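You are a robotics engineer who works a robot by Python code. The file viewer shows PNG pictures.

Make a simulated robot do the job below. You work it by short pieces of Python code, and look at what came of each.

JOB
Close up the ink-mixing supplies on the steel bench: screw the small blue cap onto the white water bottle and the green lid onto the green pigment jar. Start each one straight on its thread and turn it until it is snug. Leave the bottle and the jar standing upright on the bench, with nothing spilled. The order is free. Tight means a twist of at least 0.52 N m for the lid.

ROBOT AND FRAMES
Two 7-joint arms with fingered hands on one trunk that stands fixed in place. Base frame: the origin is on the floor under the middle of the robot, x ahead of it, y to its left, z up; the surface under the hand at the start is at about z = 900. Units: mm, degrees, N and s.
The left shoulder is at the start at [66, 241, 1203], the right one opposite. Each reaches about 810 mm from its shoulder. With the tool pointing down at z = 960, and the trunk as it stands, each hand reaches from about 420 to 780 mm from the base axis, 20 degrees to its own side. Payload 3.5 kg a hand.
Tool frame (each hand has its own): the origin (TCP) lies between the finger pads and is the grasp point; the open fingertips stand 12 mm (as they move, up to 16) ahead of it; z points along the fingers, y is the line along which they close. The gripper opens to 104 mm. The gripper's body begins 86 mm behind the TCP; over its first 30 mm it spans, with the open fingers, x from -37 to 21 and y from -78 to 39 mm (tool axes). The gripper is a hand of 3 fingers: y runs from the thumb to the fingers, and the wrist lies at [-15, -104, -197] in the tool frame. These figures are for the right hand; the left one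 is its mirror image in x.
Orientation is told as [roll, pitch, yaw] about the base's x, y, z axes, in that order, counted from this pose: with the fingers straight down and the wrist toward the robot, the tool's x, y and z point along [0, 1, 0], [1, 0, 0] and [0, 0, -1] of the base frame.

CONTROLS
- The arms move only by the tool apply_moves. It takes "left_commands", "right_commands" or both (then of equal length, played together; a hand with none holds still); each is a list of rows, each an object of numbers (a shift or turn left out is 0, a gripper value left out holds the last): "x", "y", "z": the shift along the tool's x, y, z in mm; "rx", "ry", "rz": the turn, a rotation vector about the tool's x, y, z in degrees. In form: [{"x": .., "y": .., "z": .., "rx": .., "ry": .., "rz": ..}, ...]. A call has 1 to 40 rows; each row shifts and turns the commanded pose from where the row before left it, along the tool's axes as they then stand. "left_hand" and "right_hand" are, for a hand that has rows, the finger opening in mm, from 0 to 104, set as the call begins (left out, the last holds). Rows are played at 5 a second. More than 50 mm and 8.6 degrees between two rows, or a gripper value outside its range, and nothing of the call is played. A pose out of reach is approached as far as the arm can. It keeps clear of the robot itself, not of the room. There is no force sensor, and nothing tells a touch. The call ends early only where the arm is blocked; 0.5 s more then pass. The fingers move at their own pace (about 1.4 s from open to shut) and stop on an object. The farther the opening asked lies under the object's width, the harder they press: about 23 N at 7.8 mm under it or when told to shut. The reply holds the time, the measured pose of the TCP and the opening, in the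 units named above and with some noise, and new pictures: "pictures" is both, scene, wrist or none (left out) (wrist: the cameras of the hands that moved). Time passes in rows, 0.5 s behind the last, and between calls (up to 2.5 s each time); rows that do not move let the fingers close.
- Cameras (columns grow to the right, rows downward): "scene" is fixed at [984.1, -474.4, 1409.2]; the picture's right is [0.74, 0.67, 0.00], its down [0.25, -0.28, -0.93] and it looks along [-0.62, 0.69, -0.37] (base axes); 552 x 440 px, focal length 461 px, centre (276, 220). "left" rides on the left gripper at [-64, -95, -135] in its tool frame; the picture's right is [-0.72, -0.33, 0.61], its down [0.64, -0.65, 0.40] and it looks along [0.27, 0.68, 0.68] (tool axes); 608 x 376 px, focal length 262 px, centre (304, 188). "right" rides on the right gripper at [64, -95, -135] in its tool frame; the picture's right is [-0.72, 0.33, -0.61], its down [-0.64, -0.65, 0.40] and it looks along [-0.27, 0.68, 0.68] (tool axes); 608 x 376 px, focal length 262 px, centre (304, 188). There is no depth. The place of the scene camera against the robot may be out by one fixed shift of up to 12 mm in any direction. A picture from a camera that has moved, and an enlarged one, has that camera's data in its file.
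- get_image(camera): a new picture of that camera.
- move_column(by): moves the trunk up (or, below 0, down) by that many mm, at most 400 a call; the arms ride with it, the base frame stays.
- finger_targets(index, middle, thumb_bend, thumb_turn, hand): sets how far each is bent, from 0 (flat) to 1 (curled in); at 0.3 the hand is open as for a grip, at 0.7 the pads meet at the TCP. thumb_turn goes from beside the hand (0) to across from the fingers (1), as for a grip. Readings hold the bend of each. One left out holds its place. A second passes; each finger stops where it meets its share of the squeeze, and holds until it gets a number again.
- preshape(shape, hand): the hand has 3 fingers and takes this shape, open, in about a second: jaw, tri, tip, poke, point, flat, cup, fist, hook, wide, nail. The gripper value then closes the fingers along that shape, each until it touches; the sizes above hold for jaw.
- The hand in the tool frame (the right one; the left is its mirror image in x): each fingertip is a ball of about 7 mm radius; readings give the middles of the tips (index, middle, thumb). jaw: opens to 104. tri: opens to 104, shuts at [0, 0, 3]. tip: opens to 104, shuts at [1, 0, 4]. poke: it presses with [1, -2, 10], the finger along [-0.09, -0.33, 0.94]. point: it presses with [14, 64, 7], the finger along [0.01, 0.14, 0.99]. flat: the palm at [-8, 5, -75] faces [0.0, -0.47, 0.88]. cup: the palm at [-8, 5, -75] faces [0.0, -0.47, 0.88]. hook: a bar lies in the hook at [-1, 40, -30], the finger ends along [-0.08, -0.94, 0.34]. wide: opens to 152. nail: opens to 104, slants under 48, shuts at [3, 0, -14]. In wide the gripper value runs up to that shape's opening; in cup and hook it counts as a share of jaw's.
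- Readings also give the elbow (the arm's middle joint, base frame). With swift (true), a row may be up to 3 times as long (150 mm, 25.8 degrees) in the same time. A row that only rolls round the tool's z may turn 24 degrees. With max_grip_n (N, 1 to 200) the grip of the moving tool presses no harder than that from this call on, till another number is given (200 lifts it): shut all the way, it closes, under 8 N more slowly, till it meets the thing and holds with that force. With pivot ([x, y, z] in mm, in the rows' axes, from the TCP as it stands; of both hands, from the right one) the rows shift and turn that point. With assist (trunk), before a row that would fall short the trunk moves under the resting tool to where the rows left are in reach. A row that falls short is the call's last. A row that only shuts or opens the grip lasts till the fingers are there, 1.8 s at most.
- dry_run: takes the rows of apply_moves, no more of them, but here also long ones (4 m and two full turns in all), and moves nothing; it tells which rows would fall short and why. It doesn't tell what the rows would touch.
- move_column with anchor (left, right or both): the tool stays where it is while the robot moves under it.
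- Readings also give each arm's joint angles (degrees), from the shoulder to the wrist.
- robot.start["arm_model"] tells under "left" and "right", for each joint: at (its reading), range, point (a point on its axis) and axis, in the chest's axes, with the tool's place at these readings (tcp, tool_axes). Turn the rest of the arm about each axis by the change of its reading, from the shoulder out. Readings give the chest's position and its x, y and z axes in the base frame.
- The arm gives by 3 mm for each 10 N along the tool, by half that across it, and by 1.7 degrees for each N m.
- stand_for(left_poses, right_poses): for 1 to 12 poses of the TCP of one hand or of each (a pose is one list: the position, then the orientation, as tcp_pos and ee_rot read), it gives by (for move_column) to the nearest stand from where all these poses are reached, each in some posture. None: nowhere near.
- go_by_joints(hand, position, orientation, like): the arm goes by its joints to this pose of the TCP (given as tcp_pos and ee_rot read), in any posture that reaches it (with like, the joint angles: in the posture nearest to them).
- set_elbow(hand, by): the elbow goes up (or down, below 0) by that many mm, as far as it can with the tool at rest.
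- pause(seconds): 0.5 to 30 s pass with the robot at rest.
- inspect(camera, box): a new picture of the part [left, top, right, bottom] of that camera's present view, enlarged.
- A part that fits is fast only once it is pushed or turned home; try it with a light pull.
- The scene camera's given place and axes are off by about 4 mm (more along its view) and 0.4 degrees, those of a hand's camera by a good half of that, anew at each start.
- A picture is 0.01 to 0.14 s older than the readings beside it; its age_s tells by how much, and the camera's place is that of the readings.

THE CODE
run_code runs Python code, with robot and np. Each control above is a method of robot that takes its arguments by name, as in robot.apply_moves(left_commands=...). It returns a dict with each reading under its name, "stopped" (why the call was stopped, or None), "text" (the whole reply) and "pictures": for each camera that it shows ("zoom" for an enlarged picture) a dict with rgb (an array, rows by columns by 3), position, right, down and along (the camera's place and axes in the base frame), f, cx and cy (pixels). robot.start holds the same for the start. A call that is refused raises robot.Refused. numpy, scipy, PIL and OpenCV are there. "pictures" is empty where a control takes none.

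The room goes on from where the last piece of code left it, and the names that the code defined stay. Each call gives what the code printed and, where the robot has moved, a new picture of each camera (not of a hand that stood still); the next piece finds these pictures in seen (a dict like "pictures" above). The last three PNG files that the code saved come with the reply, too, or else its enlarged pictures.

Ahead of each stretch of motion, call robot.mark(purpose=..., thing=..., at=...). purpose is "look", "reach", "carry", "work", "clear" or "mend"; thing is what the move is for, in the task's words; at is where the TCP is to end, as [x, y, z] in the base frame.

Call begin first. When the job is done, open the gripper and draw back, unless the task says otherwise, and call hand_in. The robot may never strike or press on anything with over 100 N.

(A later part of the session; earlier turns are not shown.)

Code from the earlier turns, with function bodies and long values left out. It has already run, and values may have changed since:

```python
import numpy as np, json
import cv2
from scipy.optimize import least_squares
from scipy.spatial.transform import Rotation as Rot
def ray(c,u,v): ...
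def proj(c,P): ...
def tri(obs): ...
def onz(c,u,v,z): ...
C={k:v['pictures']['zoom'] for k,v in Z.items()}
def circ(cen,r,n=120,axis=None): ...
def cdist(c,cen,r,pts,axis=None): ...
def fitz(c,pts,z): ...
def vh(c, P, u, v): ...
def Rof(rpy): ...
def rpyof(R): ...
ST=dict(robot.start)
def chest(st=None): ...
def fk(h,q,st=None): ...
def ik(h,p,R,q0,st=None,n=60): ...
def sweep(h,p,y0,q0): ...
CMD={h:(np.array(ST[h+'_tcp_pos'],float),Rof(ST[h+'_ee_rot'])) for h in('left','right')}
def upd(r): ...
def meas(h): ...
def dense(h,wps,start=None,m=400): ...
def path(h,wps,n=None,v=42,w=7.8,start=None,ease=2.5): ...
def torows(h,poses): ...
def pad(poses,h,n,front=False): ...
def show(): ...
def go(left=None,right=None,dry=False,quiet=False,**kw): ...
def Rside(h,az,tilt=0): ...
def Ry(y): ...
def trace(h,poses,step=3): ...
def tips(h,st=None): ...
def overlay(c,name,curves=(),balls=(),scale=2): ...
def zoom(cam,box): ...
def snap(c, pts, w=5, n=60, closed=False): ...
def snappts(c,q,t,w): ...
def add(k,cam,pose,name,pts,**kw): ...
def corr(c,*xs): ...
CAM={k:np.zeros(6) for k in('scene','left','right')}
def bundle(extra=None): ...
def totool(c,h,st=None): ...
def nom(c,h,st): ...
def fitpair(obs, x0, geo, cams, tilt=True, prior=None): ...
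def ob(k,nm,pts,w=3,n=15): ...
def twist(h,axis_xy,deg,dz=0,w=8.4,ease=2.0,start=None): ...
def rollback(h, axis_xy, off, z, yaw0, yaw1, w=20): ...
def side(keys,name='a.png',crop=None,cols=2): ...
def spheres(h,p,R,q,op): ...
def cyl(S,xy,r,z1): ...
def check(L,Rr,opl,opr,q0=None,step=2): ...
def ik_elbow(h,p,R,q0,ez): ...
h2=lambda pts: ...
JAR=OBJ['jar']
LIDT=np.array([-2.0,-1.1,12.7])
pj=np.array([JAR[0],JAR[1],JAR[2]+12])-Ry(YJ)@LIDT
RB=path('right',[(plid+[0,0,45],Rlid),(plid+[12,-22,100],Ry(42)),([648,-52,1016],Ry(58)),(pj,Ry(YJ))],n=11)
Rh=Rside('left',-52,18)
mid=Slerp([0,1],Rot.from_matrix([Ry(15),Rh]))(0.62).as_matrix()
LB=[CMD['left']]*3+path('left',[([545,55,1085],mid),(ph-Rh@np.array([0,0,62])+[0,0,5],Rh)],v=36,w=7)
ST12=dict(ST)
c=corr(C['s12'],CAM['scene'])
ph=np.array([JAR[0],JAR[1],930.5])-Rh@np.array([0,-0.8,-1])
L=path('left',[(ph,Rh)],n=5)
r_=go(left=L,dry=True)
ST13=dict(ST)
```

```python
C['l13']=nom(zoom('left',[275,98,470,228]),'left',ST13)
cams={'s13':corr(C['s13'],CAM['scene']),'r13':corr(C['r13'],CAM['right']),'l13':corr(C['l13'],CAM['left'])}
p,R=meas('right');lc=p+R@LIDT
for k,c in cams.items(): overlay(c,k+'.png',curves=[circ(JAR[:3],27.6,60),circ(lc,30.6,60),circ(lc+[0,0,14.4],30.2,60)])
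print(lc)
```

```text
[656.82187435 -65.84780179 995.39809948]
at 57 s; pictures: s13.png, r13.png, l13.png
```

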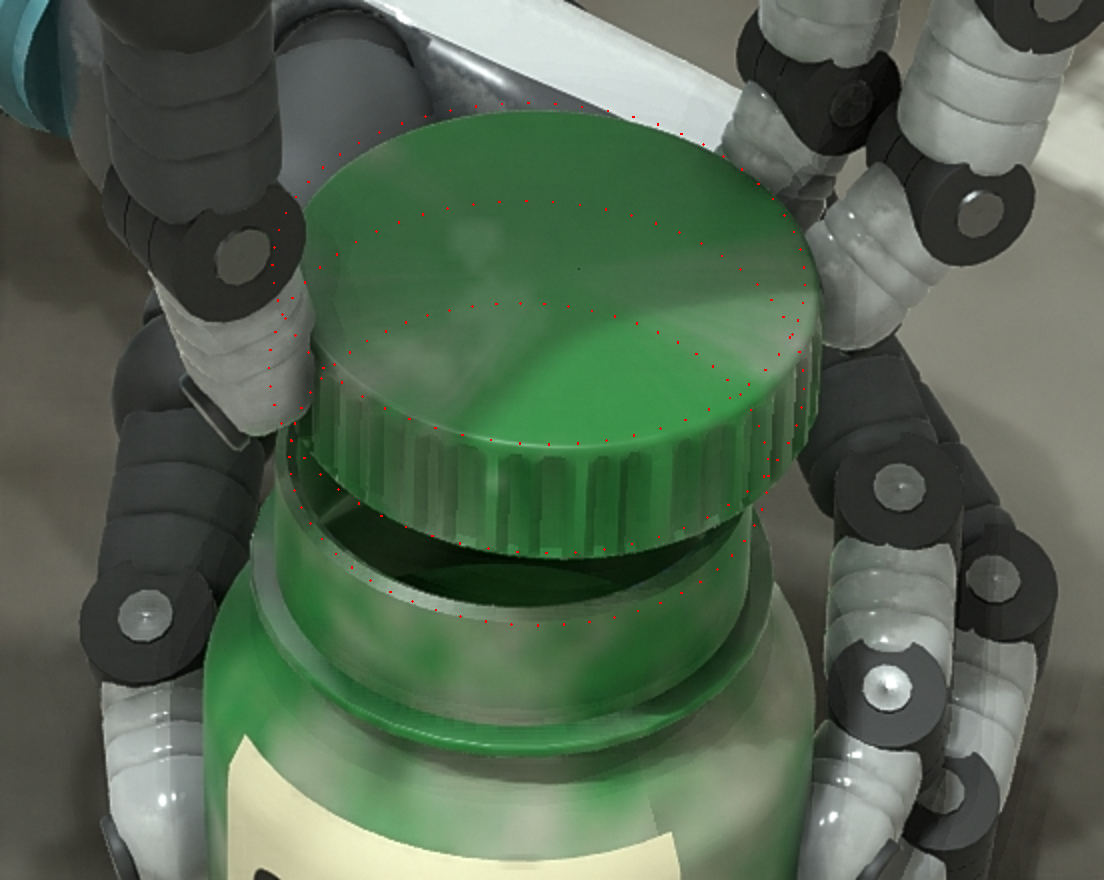

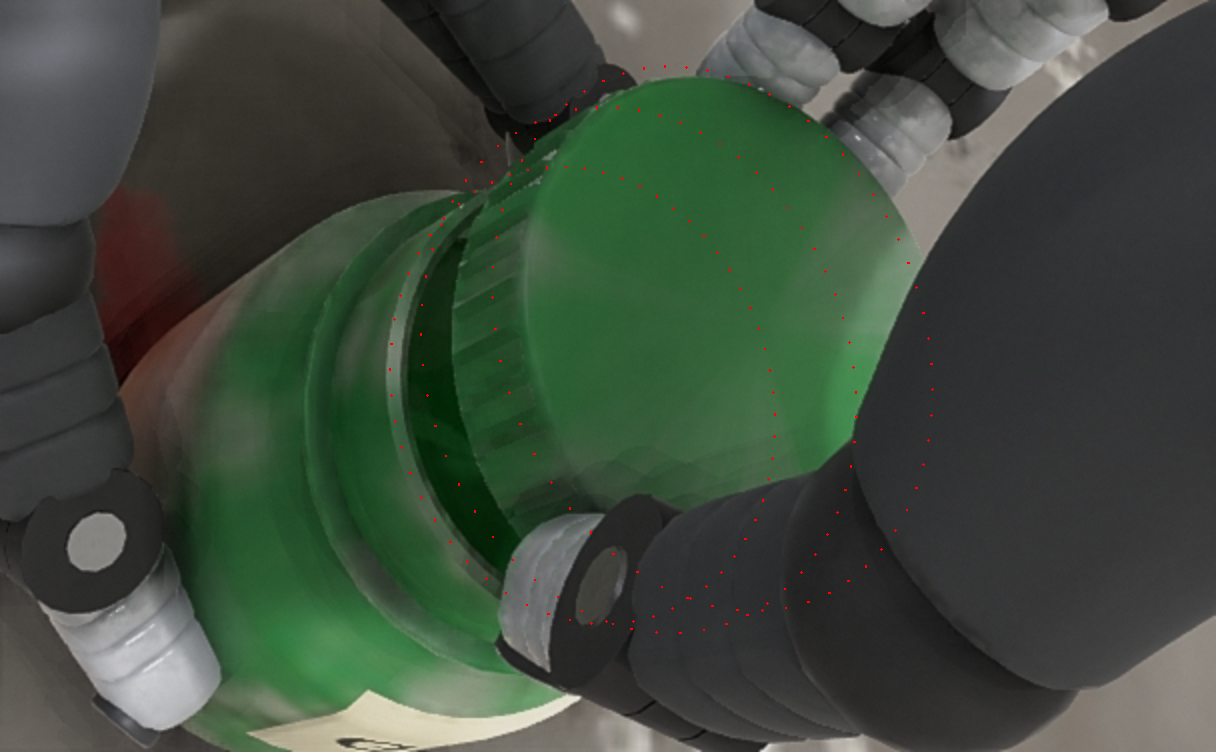

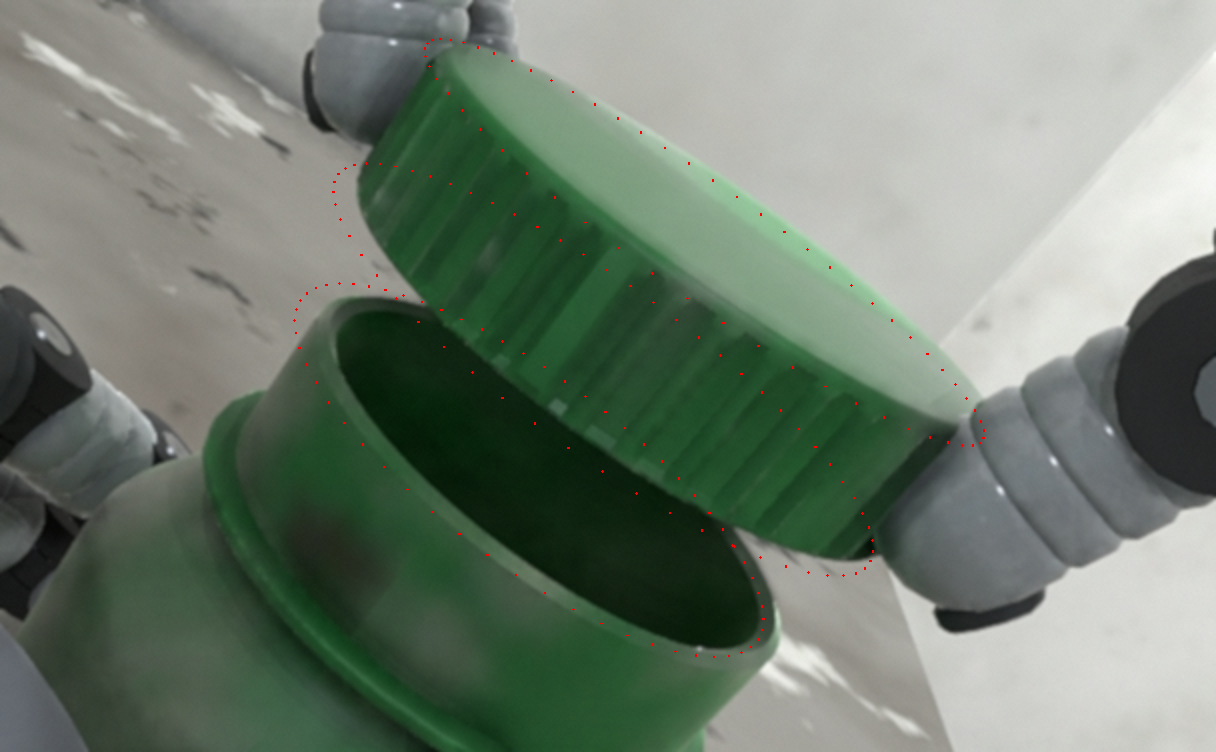

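```python
obs=[ob('s13','ct',h2([(312,205),(360,155),(440,122),(540,110),(640,122),(720,155),(785,205)]),n=25),
ob('s13','cb',h2([(312,448),(370,505),(450,542),(550,559),(650,551),(740,515),(800,452)]),n=25),
ob('s13','nr',h2([(276,470),(295,525),(345,575),(420,610),(510,625),(600,616)]),n=20,w=2),
ob('s13','ni',h2([(300,500),(340,550),(410,588),(510,606),(600,597),(680,566)]),n=20,w=3),
ob('r13','ct',h2([(630,88),(690,77),(760,88),(820,122),(870,175),(912,237)]),n=20),
ob('r13','cb',h2([(466,245),(454,300),(454,370),(470,450),(500,510)]),n=20),
ob('r13','ni',h2([(440,265),(415,320),(407,385),(420,460),(455,525),(495,570)]),n=20),
ob('l13','ct',h2([(525,62),(620,112),(720,172),(820,242),(900,310),(960,375)]),n=20),
ob('l13','cb',h2([(358,185),(368,225),(410,285),(480,350),(560,415),(650,478),(730,523),(800,551),(850,560)]),n=30),
ob('l13','ni',h2([(337,345),(360,400),(420,470),(500,540),(590,600),(680,640),(735,648)]),n=25),
ob('l13','nr',h2([(325,312),(345,298),(380,296),(410,300)]),n=8),
ob('l13','nr',h2([(745,545),(768,585),(779,620),(774,648)]),n=8)]
geoJ={'cb':('cap',0,30.4,0,.3),'ct':('cap',14.3,30.2,.4,.2),'nr':('neck',0,27.6,0,.15),'ni':('neck',0,25.2,.2,.5)}
x,cc,cir=fitpair(obs,np.r_[lc[0]+3,lc[1],lc[2],0,0,JAR[0]-1,JAR[1]-1,JAR[2]],geoJ,cams)
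for k in cc: overlay(cc[k],k+'.png',curves=[circ(ce,rr,70,ax) for ce,rr,ax in cir.values()])
p,R=meas('right');print('lid in tool',R.T@(x[:3]-p))
```

```text
s13 ct 24 mean -0.05 sd 0.72 px
  s13 cb 25 mean 0.20 sd 0.86 px
  s13 nr 6 mean 0.05 sd 0.22 px
  s13 ni 18 mean -0.25 sd 0.84 px
  r13 ct 20 mean 0.07 sd 0.40 px
  r13 cb 20 mean -0.02 sd 0.24 px
  r13 ni 9 mean 0.08 sd 0.21 px
  l13 ct 8 mean -0.03 sd 0.35 px
  l13 cb 26 mean -0.04 sd 0.43 px
  l13 ni 25 mean 0.03 sd 0.53 px
  l13 nr 8 mean 0.21 sd 0.41 px
  l13 nr 7 mean 0.42 sd 1.19 px
cap bottom [659.41 -66.89 996.28] tilt [-0.05  0.56] [0.22 0.17] neck [655.6  -68.03 983.73] diff [ 3.81  1.14 12.55] [0.14 0.14 0.15]
{'cb': ([659.4, -66.9, 996.3], np.float64(30.3)), 'ct': ([659.4, -66.7, 1010.7], np.float64(30.14)), 'nr': ([655.6, -68.0, 983.7], np.float64(27.39)), 'ni': ([655.6, -68.0, 983.9], np.float64(25.18))}
lid in tool [-4.78230306 -0.89584666 11.81799056]
at 57 s; pictures: s13.png, r13.png, l13.png
```

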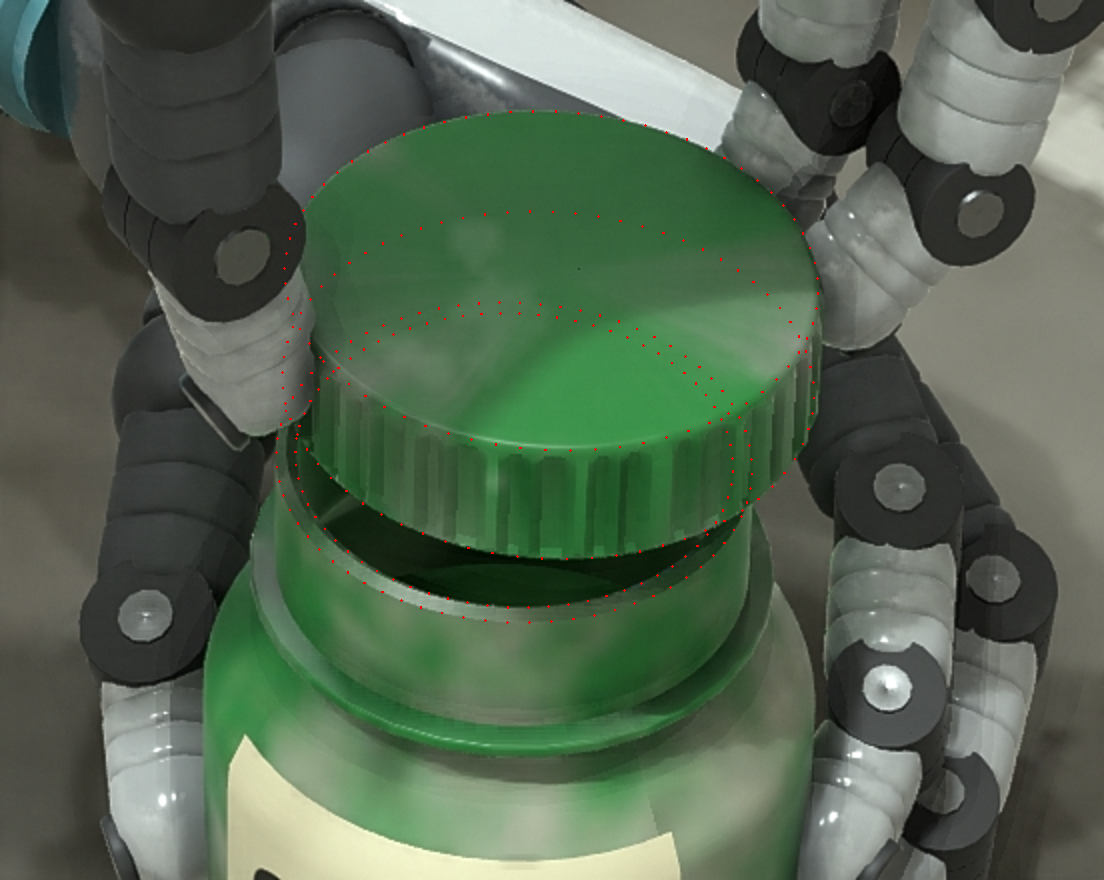

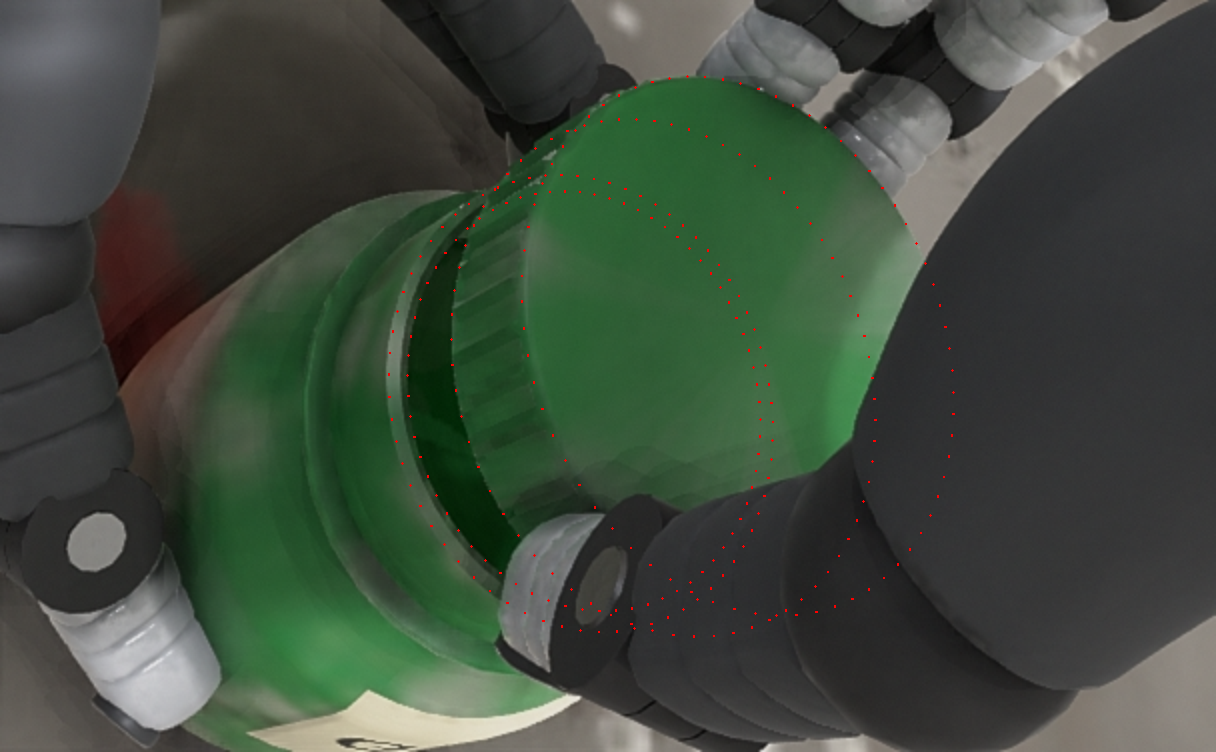

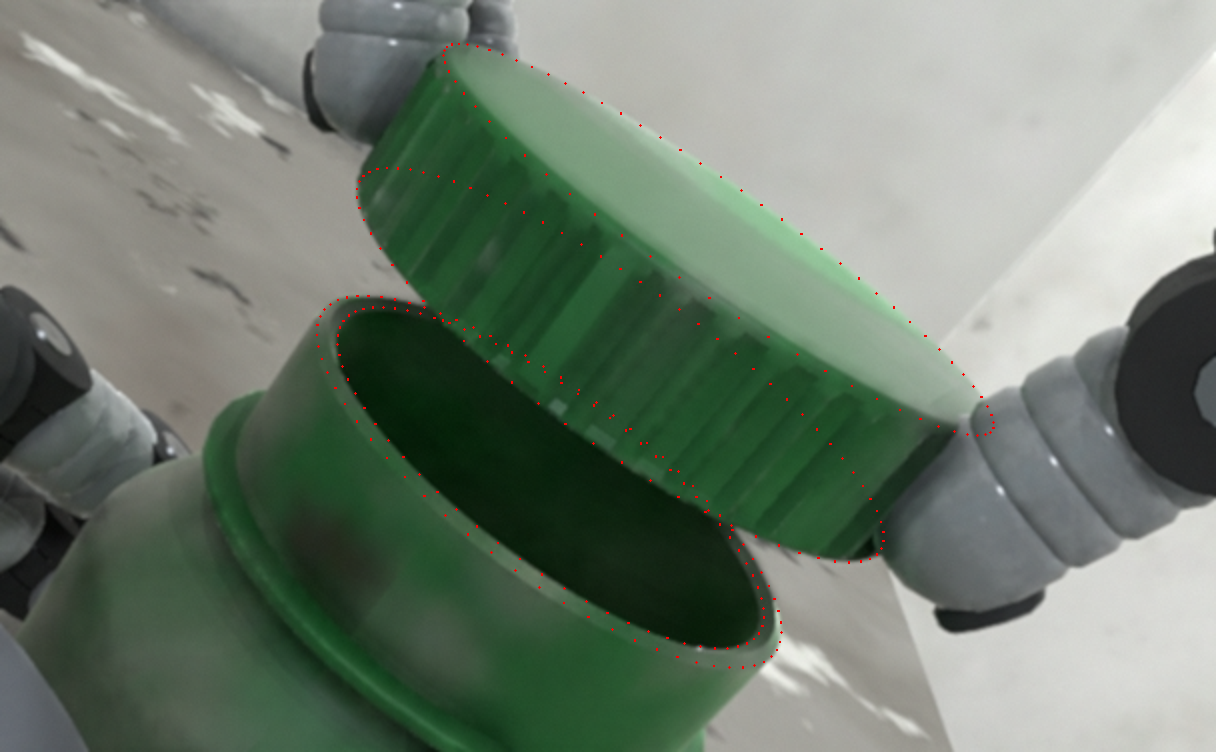

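```python
p,R=CMD['right'];LIDT=np.array([-4.8,-0.9,12.0])
lc=p+R@LIDT
Rn=Rot.from_rotvec(np.radians([0.4,0,0])).as_matrix()@R
d=np.array([-3.8,-1.15,0])
W=[(lc+d*0.6+[0,0,-2.5]-Rn@LIDT,Rn),(lc+d+[0,0,-6.5]-Rn@LIDT,Rn),(lc+d+[0,0,-11.5]-Rn@LIDT,Rn),(lc+d+[0,0,-15.5]-Rn@LIDT,Rn)]
robot.mark(purpose='carry',thing='green lid',at=W[-1][0].round(1).tolist())
r=go(right=W)
def jarpics(n):
    C['s%d'%n]=zoom('scene',[252,332,344,405])
    C['r%d'%n]=nom(zoom('right',[195,190,365,315]),'right',ST)
    C['l%d'%n]=nom(zoom('left',[275,98,470,228]),'left',ST)
jarpics(14)
```

```text
left pos [657.3 -66.4 929.2] rot [-72.2, 0.1, 38.0] err [-0.4  0.3 -1. ] [-0.22 -0.04  0.  ] open 64.3 
   tips [[-5.7, 35.4, 4.3], [10.9, 36.7, 4.1], [0.2, -42.2, 2.9]] q [56.6, 7.2, -73.1, 72.5, -25.0, -47.2, 160.3] elbow [302.0, 249.0, 1010.1]
right pos [652.4 -65.  991. ] rot [0.1, -0.1, 63.9] err [ 1.   0.8 -1.2] [-0.27  0.05 -0.1 ] open 47.9 
   tips [[5.8, 31.2, 4.1], [-11.1, 33.0, 3.9], [-0.3, -35.5, 3.7]] q [93.3, 13.2, -82.8, 44.0, 105.1, -61.3, -39.1] elbow [364.2, -281.6, 1184.9]
t 57.9 stopped None chest [46.1, 0.0, 1205.7]
at 58 s; pictures: scene, right, 117_zoom.png, 118_zoom.png, 119_zoom.png
```

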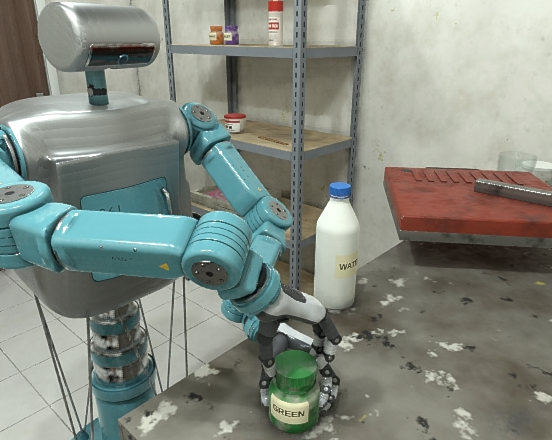

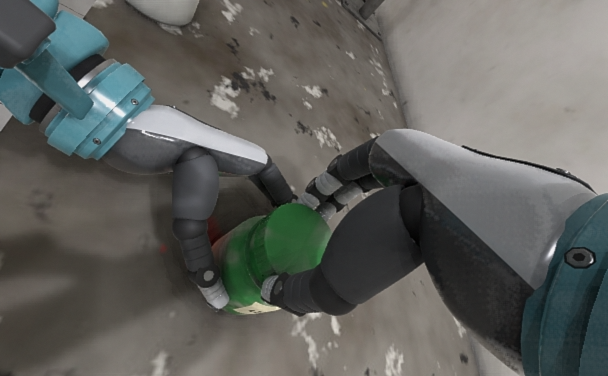

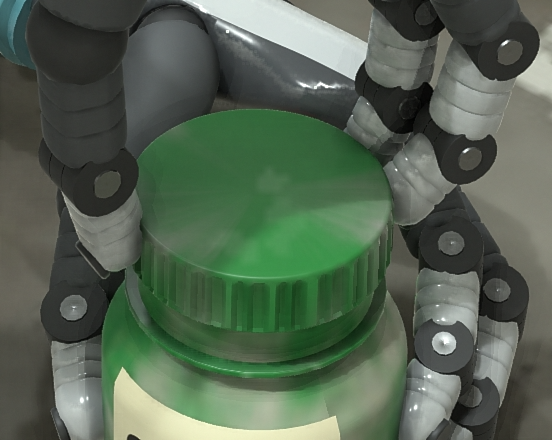

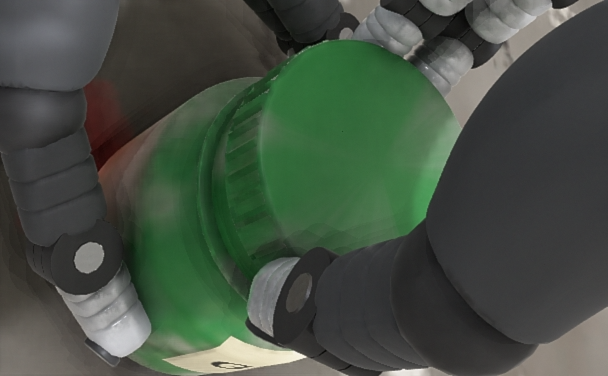

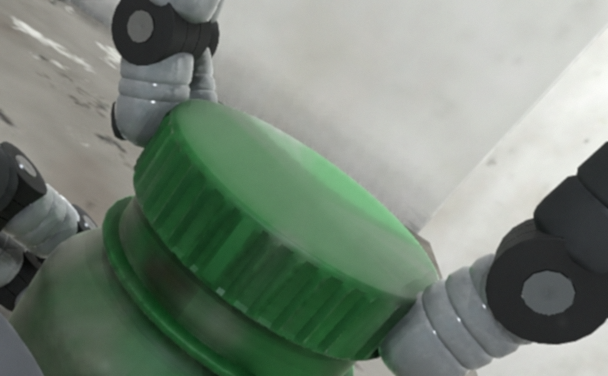

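```python
CS,CL=cc['s13'],cc['l13'];NECK=x[5:8].copy()
def fitlid(obs,x0,pr=True):
    def un(x):
        ax=np.array([np.tan(np.radians(x[3])),np.tan(np.radians(x[4])),1]);ax/=np.linalg.norm(ax)
        return {'cb':(x[:3],30.3,ax),'ct':(x[:3]+14.4*ax,30.14,ax)}
    def f(x):
        ci=un(x);return np.concatenate([np.arcsinh(cdist(CS if k[0]=='s' else CL,ci[nm][0],ci[nm][1],pts,ci[nm][2]))*np.sqrt(8/len(pts)) for k,nm,pts in obs])
    s=least_squares(f,x0);print('lid',s.x.round(2),'diff',(s.x[:3]-NECK).round(2),'rms',s.fun.std().round(2));return s.x,un(s.x)
obs=[ob('s14','ct',[(145,153),(175,127),(215,113),(260,108),(310,114),(345,129),(380,160)],n=25),
ob('s14','cb',[(145,285),(175,311),(215,327),(265,332),(315,325),(355,305),(382,277)],n=25),
ob('l14','ct',[(225,107),(270,128),(320,158),(370,196),(405,228),(432,262)],n=20),
ob('l14','cb',[(134,178),(138,205),(165,243),(210,285),(260,322),(310,348),(355,360)],n=25)]
xl,ci=fitlid(obs,np.r_[NECK+[0.5,0.5,-3],0,0])
for k,c in(('s14',CS),('l14',CL)):
    c=dict(c);c['rgb']=C[k]['rgb'];overlay(c,k+'.png',curves=[circ(ce,rr,70,ax) for ce,rr,ax in ci.values()]+[circ(NECK+[0,0,-15],27.4,70)])
def shift(a,b,box):
    g=lambda k:cv2.cvtColor(np.asarray(C[k]['rgb']).astype(np.uint8),cv2.COLOR_RGB2GRAY).astype(np.float32)
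    A,Bm=g(a),g(b);t=A[box[1]:box[3],box[0]:box[2]]
    m=cv2.matchTemplate(Bm,t,cv2.TM_CCOEFF_NORMED);_,mx,_,loc=cv2.minMaxLoc(m);return loc[0]-box[0],loc[1]-box[1],round(mx,2)
print(shift('s13','s14',(105,365,345,435)),shift('l13','l14',(20,260,110,340)))
```

```text
lid [ 6.5569e+02 -6.7800e+01  9.7974e+02 -6.0000e-01  8.0000e-01] diff [ 0.09  0.23 -3.99] rms 0.35
(0, 0, 0.99) (1, 0, 0.99)
at 58 s; pictures: s14.png, l14.png
```

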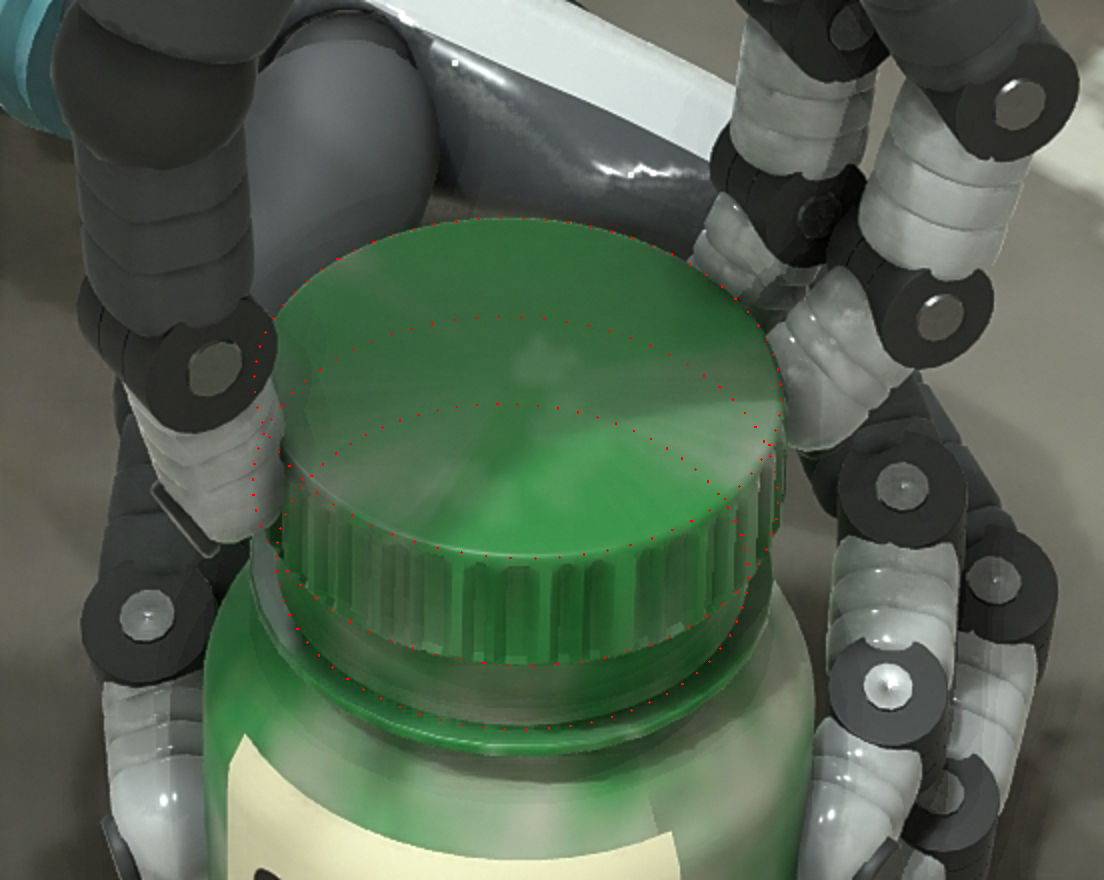

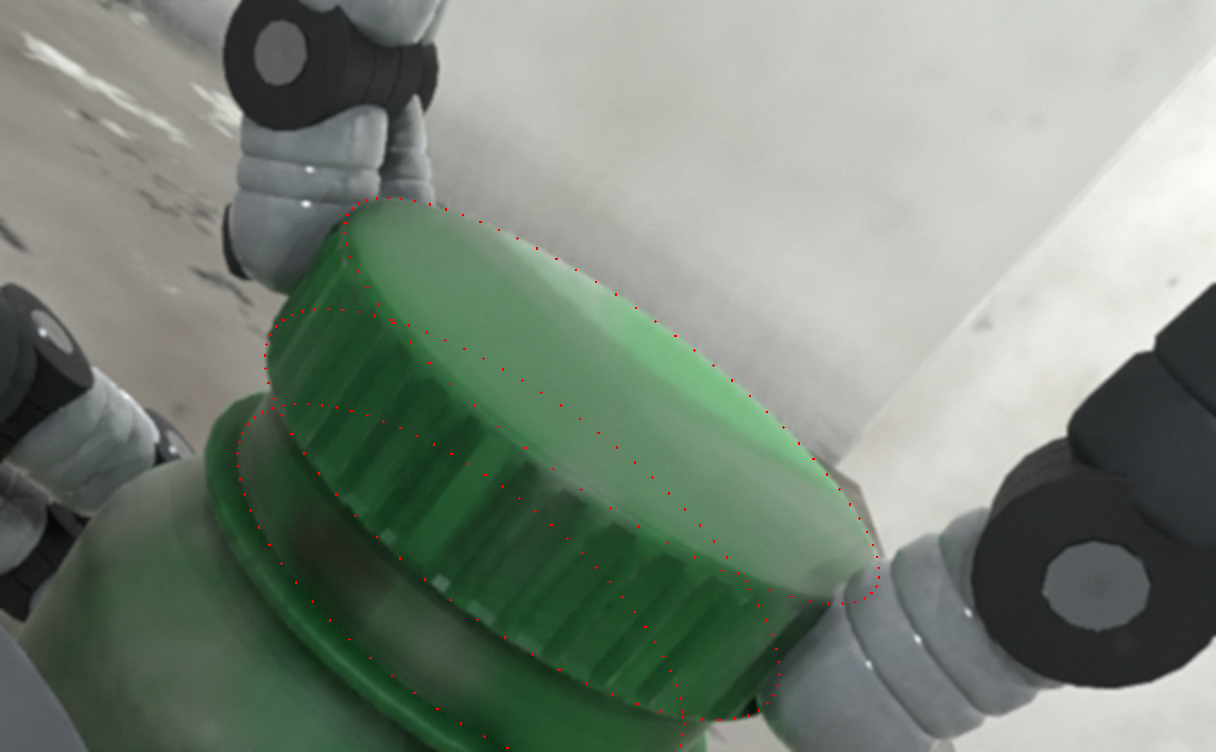

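```python
p,R=CMD['right'];lc=p+R@LIDT
Rn=Rot.from_rotvec(np.radians([0.55,0.4,0])).as_matrix()@R
W=[(lc+[0,-0.1,-dz]-Rn@LIDT,Rn) for dz in(1.8,4.3,6.7)]
robot.mark(purpose='carry',thing='green lid',at=W[-1][0].round(1).tolist())
r=go(right=W)
jarpics(15)
print(shift('s14','s15',(170,105,350,150)),shift('s14','s15',(170,280,350,335)),shift('s14','s15',(105,385,345,435)))
```

```text
left pos [657.3 -66.2 929.2] rot [-72.2, 0.1, 38.0] err [-0.4  0.5 -1. ] [-0.22 -0.04  0.  ] open 64.3 
   tips [[-5.7, 35.4, 4.3], [10.9, 36.7, 4.1], [0.2, -42.2, 2.9]] q [56.6, 7.3, -73.1, 72.5, -25.0, -47.2, 160.4] elbow [302.0, 249.0, 1010.1]
right pos [650.9 -66.1 986.3] rot [0.5, -0.9, 64.4] err [-0.6 -0.1  0.7] [ 0.08 -0.34  0.4 ] open 47.9 
   tips [[5.8, 31.2, 4.1], [-10.1, 32.6, 4.4], [-0.3, -35.5, 3.7]] q [92.4, 13.4, -82.1, 43.6, 105.7, -61.1, -40.4] elbow [366.0, -283.6, 1179.0]
t 58.7 stopped None chest [46.0, 0.0, 1205.8]
(-2, 13, 0.84) (0, 15, 0.69) (0, 0, 0.98)
at 59 s; pictures: scene, right, 122_zoom.png, 123_zoom.png, 124_zoom.png
```

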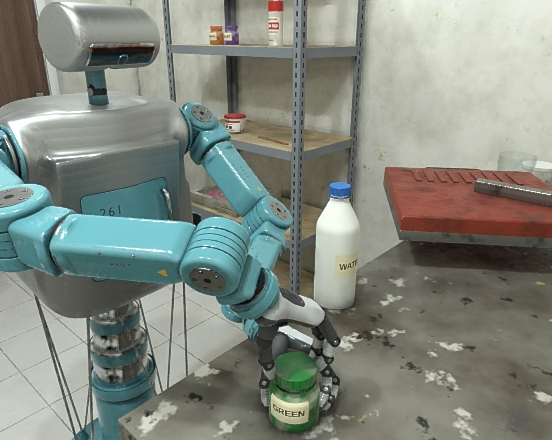

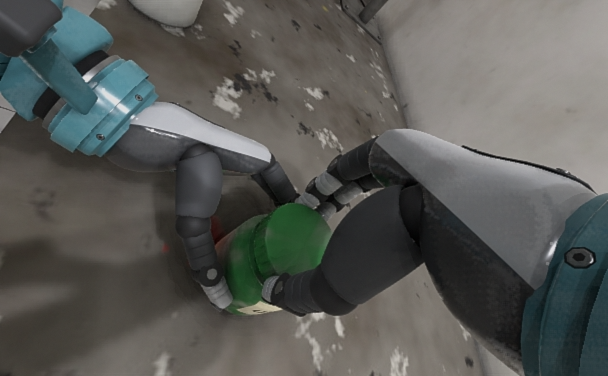

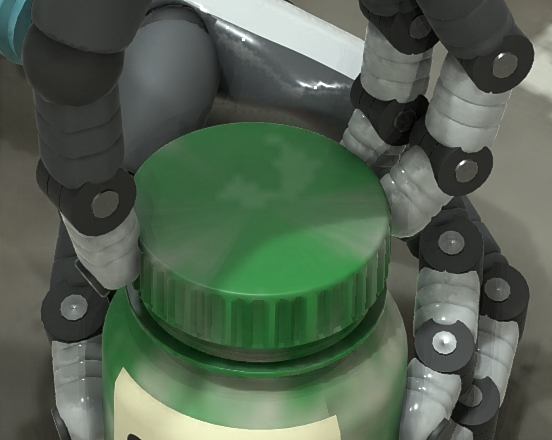

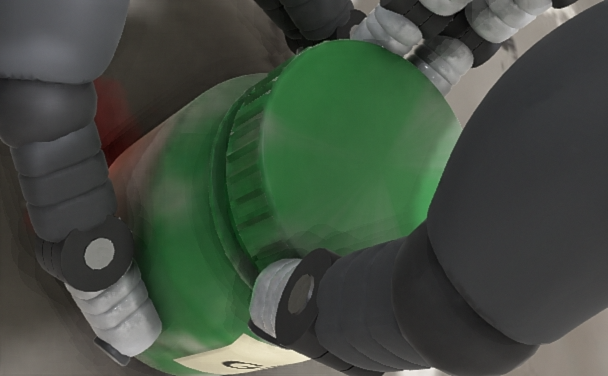

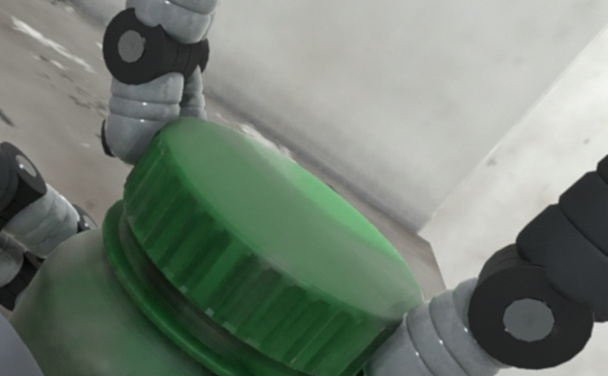

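```python
p,R=CMD['right'];lc=p+R@LIDT;print(lc,NECK)
AXJ=(lc[:2]+NECK[:2])/2
Rr=twist('right',AXJ,-116,-1.4)
r_=go(right=Rr,dry=True)
assert 'every row is in reach' in r_['text']
robot.mark(purpose='work',thing='green lid',at=Rr[-1][0].round(1).tolist())
r=go(right=Rr)
jarpics(16)
print(shift('s15','s16',(105,385,345,435)))
```

```text
[655.30412228 -68.69956418 973.47753176] [655.60005683 -68.02577273 983.72684747]
every row is in reach
right fingertips at the last pose, as now bent (base frame): [[683.0, -86.0, 981.0], [672.0, -97.0, 981.0], [638.0, -38.0, 981.0]]
left pos [657.1 -66.2 929.6] rot [-72.1, 0.1, 37.9] err [-0.6  0.5 -0.6] [-0.14  0.02 -0.1 ] open 64.5 
   tips [[-4.7, 36.3, 3.8], [10.9, 36.7, 4.1], [-0.1, -40.5, 2.0]] q [56.5, 7.2, -73.1, 72.2, -25.2, -46.9, 160.5] elbow [301.1, 250.9, 1014.5]
right pos [659.3 -65.5 985.9] rot [1.0, -0.9, -51.8] err [-0.   0.3  1.7] [-0.04 -0.31  0.21] open 48.0 
   tips [[5.8, 31.2, 4.1], [-11.3, 33.7, 3.8], [-0.3, -35.5, 3.7]] q [97.4, -9.2, -98.5, 34.8, 59.4, -88.8, 97.9] elbow [359.3, -164.9, 1200.2]
t 62.2 stopped None chest [44.8, 0.5, 1206.1]
(-1, 0, 0.81)
at 62 s; pictures: scene, right, 128_zoom.png, 129_zoom.png, 130_zoom.png
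```

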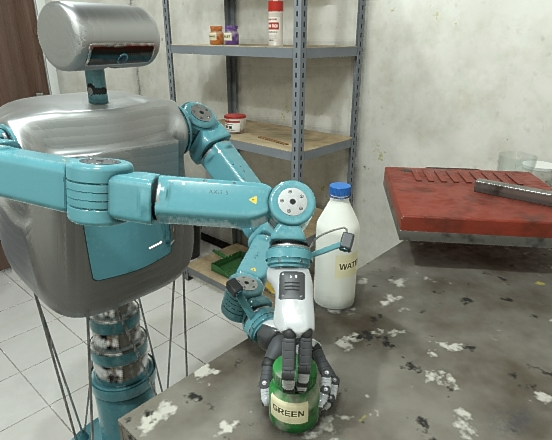

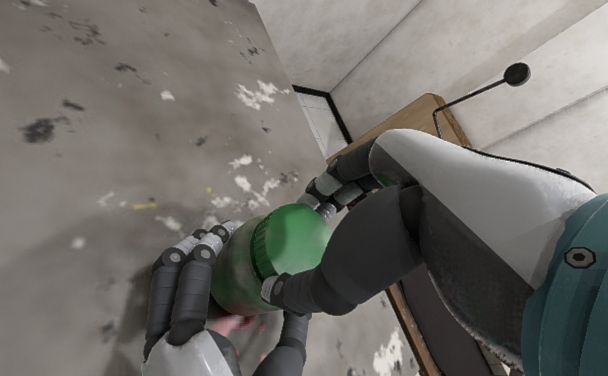

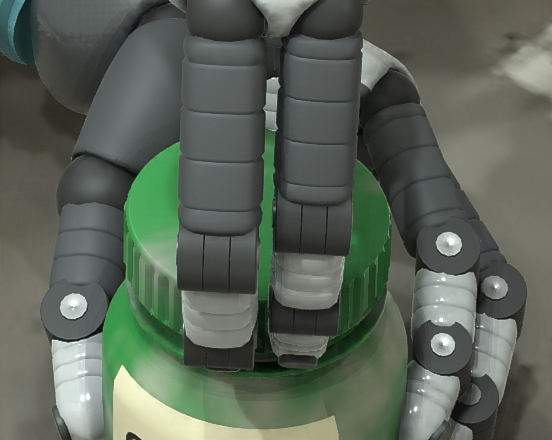

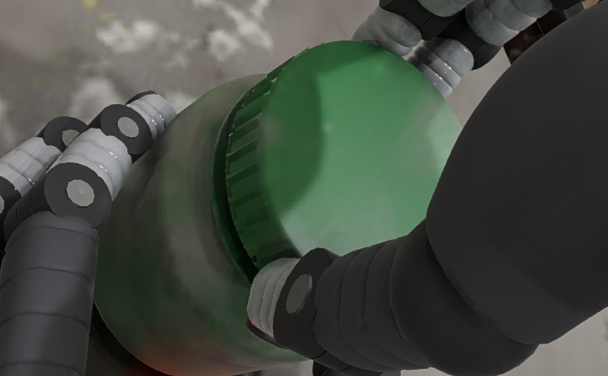

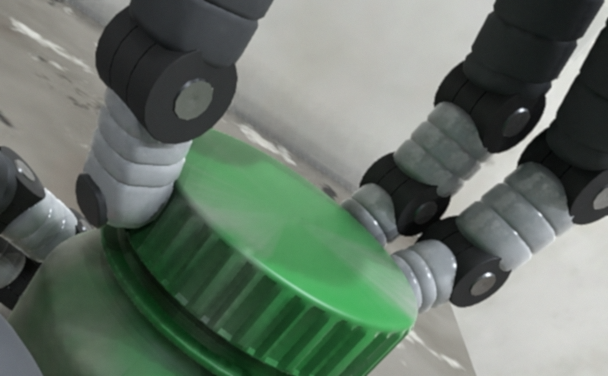

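```python
def rollback(h,axis_xy,off,z,yaw0,yaw1,w=17):
    p,R=CMD[h]
    pe=np.array([*axis_xy,z])-Ry(yaw1)@np.array([*off,0])
    pm=np.array([*axis_xy,z])
    out=[(p,R),(p,R),(pm,Ry(yaw0+4))]
    deg=yaw1-3-(yaw0+4);n=1;ease=2.0
    prof=lambda n:np.minimum(1,np.minimum((np.arange(n)+.8)/ease,(n-np.arange(n)-.2)/ease))
    while prof(n).sum()*w<abs(deg):n+=1
    for t in np.cumsum(prof(n))/prof(n).sum(): out.append((pm,Ry(yaw0+4+deg*t)))
    out.append((pe,Ry(yaw1)))
    return out[1:]
Rr=rollback('right',AXJ,(-2.5,-1.0),986.0,-52,64)
q_=check([CMD['left']],Rr,70,80,step=1)
r_=go(right=Rr,dry=True)
assert 'every row is in reach' in r_['text']
robot.mark(purpose='reach',thing='green lid',at=Rr[-1][0].round(1).tolist())
r=go(right=Rr,right_hand=80)
jarpics(17)
```

```text
0 | l [658 -67 930] bot 81(22) jar -3(8) bench 10(1) e0.000 | r [659 -66 984] bot 156(16) jar 6(8) bench 72(1) e0.000 | hh 18 12 8
 1 | l [658 -67 930] bot 81(22) jar -3(8) bench 10(1) e0.000 | r [655 -68 986] bot 160(17) jar 7(8) bench 74(1) e0.000 | hh 20 12 8
 2 | l [658 -67 930] bot 81(22) jar -3(8) bench 10(1) e0.000 | r [655 -68 986] bot 155(17) jar 7(8) bench 74(1) e0.000 | hh 21 12 8
 3 | l [658 -67 930] bot 81(22) jar -3(8) bench 10(1) e0.000 | r [655 -68 986] bot 152(17) jar 8(0) bench 74(1) e0.000 | hh 18 10 8
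 4 | l [658 -67 930] bot 81(22) jar -3(8) bench 10(1) e0.000 | r [655 -68 986] bot 163(17) jar 7(0) bench 74(1) e0.000 | hh 14 10 8
 5 | l [658 -67 930] bot 81(22) jar -3(8) bench 10(1) e0.000 | r [655 -68 986] bot 185(17) jar 6(0) bench 74(1) e0.000 | hh 17 10 8
 6 | l [658 -67 930] bot 81(22) jar -3(8) bench 10(1) e0.000 | r [655 -68 986] bot 214(17) jar 6(0) bench 74(1) e0.000 | hh 25 10 8
 7 | l [658 -67 930] bot 81(22) jar -3(8) bench 10(1) e0.000 | r [655 -68 986] bot 247(17) jar 6(0) bench 74(1) e0.000 | hh 19 2 0
 8 | l [658 -67 930] bot 81(22) jar -3(8) bench 10(1) e0.000 | r [655 -68 986] bot 247(2) jar 6(0) bench 74(1) e0.000 | hh 18 2 0
 9 | l [658 -67 930] bot 81(22) jar -3(8) bench 10(1) e0.000 | r [655 -68 986] bot 241(2) jar 6(0) bench 74(1) e0.000 | hh 17 4 0
10 | l [658 -67 930] bot 81(22) jar -3(8) bench 10(1) e0.000 | r [654 -66 986] bot 237(2) jar 7(1) bench 74(1) e0.000 | hh 15 4 0
{'left': array([ 57.,   7., -73.,  72., -25., -47., 160.]), 'right': array([ 92.,  12., -81.,  42., 103., -62., -40.])} {'left': array([ 300.,  249., 1013.]), 'right': array([ 364., -277., 1180.])}
every row is in reach
right fingertips at the last pose, as now bent (base frame): [[662.0, -35.0, 982.0], [678.0, -41.0, 982.0], [639.0, -97.0, 983.0]]
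left pos [657.2 -66.5 929.5] rot [-72.0, 0.1, 38.0] err [-0.5  0.2 -0.7] [-0.06  0.08  0.  ] open 64.6 
   tips [[-4.7, 36.3, 3.8], [10.9, 36.7, 4.1], [-0.1, -40.5, 2.0]] q [56.5, 7.2, -73.1, 72.3, -25.2, -47.2, 160.4] elbow [298.3, 254.2, 1013.4]
right pos [653.5 -66.5 985.8] rot [0.1, 0.0, 64.2] err [-0.1 -0.1 -0.2] [0.04 0.09 0.2 ] open 82.2 
   tips [[6.4, 47.0, 4.6], [-10.8, 47.5, 4.1], [0.0, -48.4, 3.2]] q [90.1, 12.2, -75.3, 42.6, 98.3, -63.8, -39.8] elbow [363.6, -277.9, 1173.7]
t 65.9 stopped None chest [46.8, -0.5, 1205.8]
at 66 s; pictures: scene, right, 134_zoom.png, 135_zoom.png, 136_zoom.png
```

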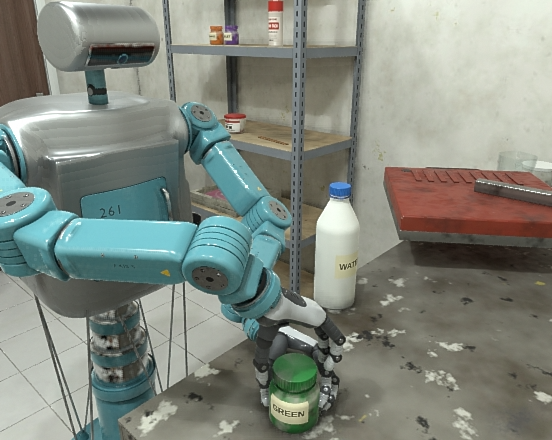

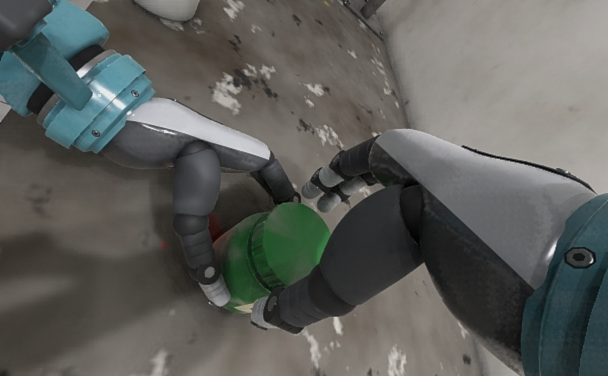

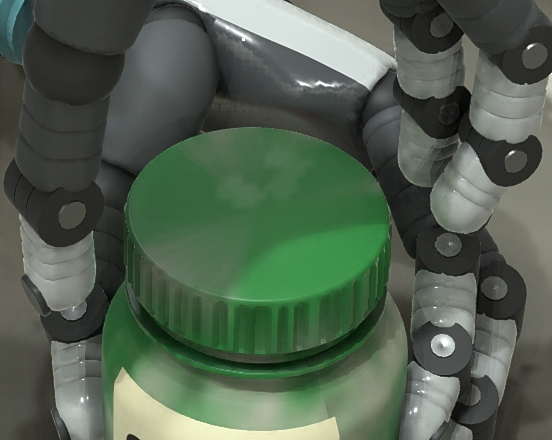

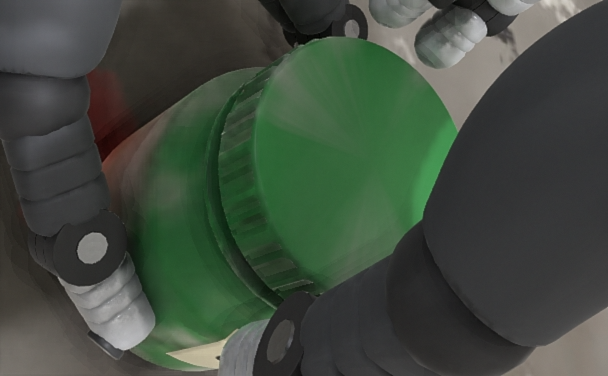

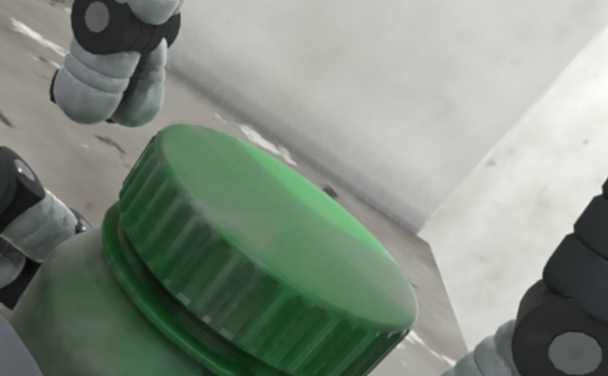

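```python
Rr=twist('right',AXJ,-116,-1.6)
robot.mark(purpose='work',thing='green lid',at=Rr[-1][0].round(1).tolist())
r=go(right=[CMD['right']],right_hand=0)
jarpics(18)
r=go(right=Rr)
jarpics(19)
side(['r18','r19','s18','s19','l18','l19'])
```

```text
left pos [657.2 -66.4 929.5] rot [-72.0, 0.1, 38.0] err [-0.5  0.3 -0.7] [-0.06  0.08  0.  ] open 64.5 
   tips [[-4.7, 36.3, 3.8], [10.9, 36.7, 4.1], [-0.2, -40.9, 3.4]] q [56.5, 7.2, -73.1, 72.3, -25.2, -47.2, 160.4] elbow [298.3, 254.2, 1013.4]
right pos [653.7 -66.2 985.5] rot [0.1, 0.0, 64.1] err [ 0.1  0.2 -0.5] [0.04 0.09 0.1 ] open 55.0 
   tips [[6.5, 31.6, 3.8], [-10.6, 32.8, 4.4], [-0.8, -38.5, 2.9]] q [90.1, 12.1, -75.4, 42.5, 98.2, -63.8, -39.7] elbow [366.7, -275.1, 1173.9]
t 67.7 stopped None chest [46.8, -0.3, 1205.7]
left pos [657.1 -66.2 929.2] rot [-72.1, 0.1, 37.9] err [-0.6  0.5 -1. ] [-0.14  0.02 -0.1 ] open 63.8 
   tips [[-4.7, 36.3, 3.8], [10.7, 36.4, 3.4], [-0.2, -40.9, 3.4]] q [56.5, 7.3, -73.1, 72.6, -25.1, -47.1, 160.3] elbow [299.3, 253.8, 1012.5]
right pos [657.8 -68.5 984.2] rot [0.1, 0.1, -51.9] err [-0.2 -0.9 -0.2] [ 0.14 -0.02  0.1 ] open 49.5 
   tips [[6.6, 31.1, 3.5], [-11.4, 31.9, 4.2], [0.2, -37.1, 2.4]] q [96.2, -9.3, -93.6, 33.6, 55.6, -90.5, 95.4] elbow [360.3, -163.7, 1194.9]
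t 71.2 stopped None chest [46.3, 0.8, 1206.2]
at 71 s; pictures: scene, right, a.png
```

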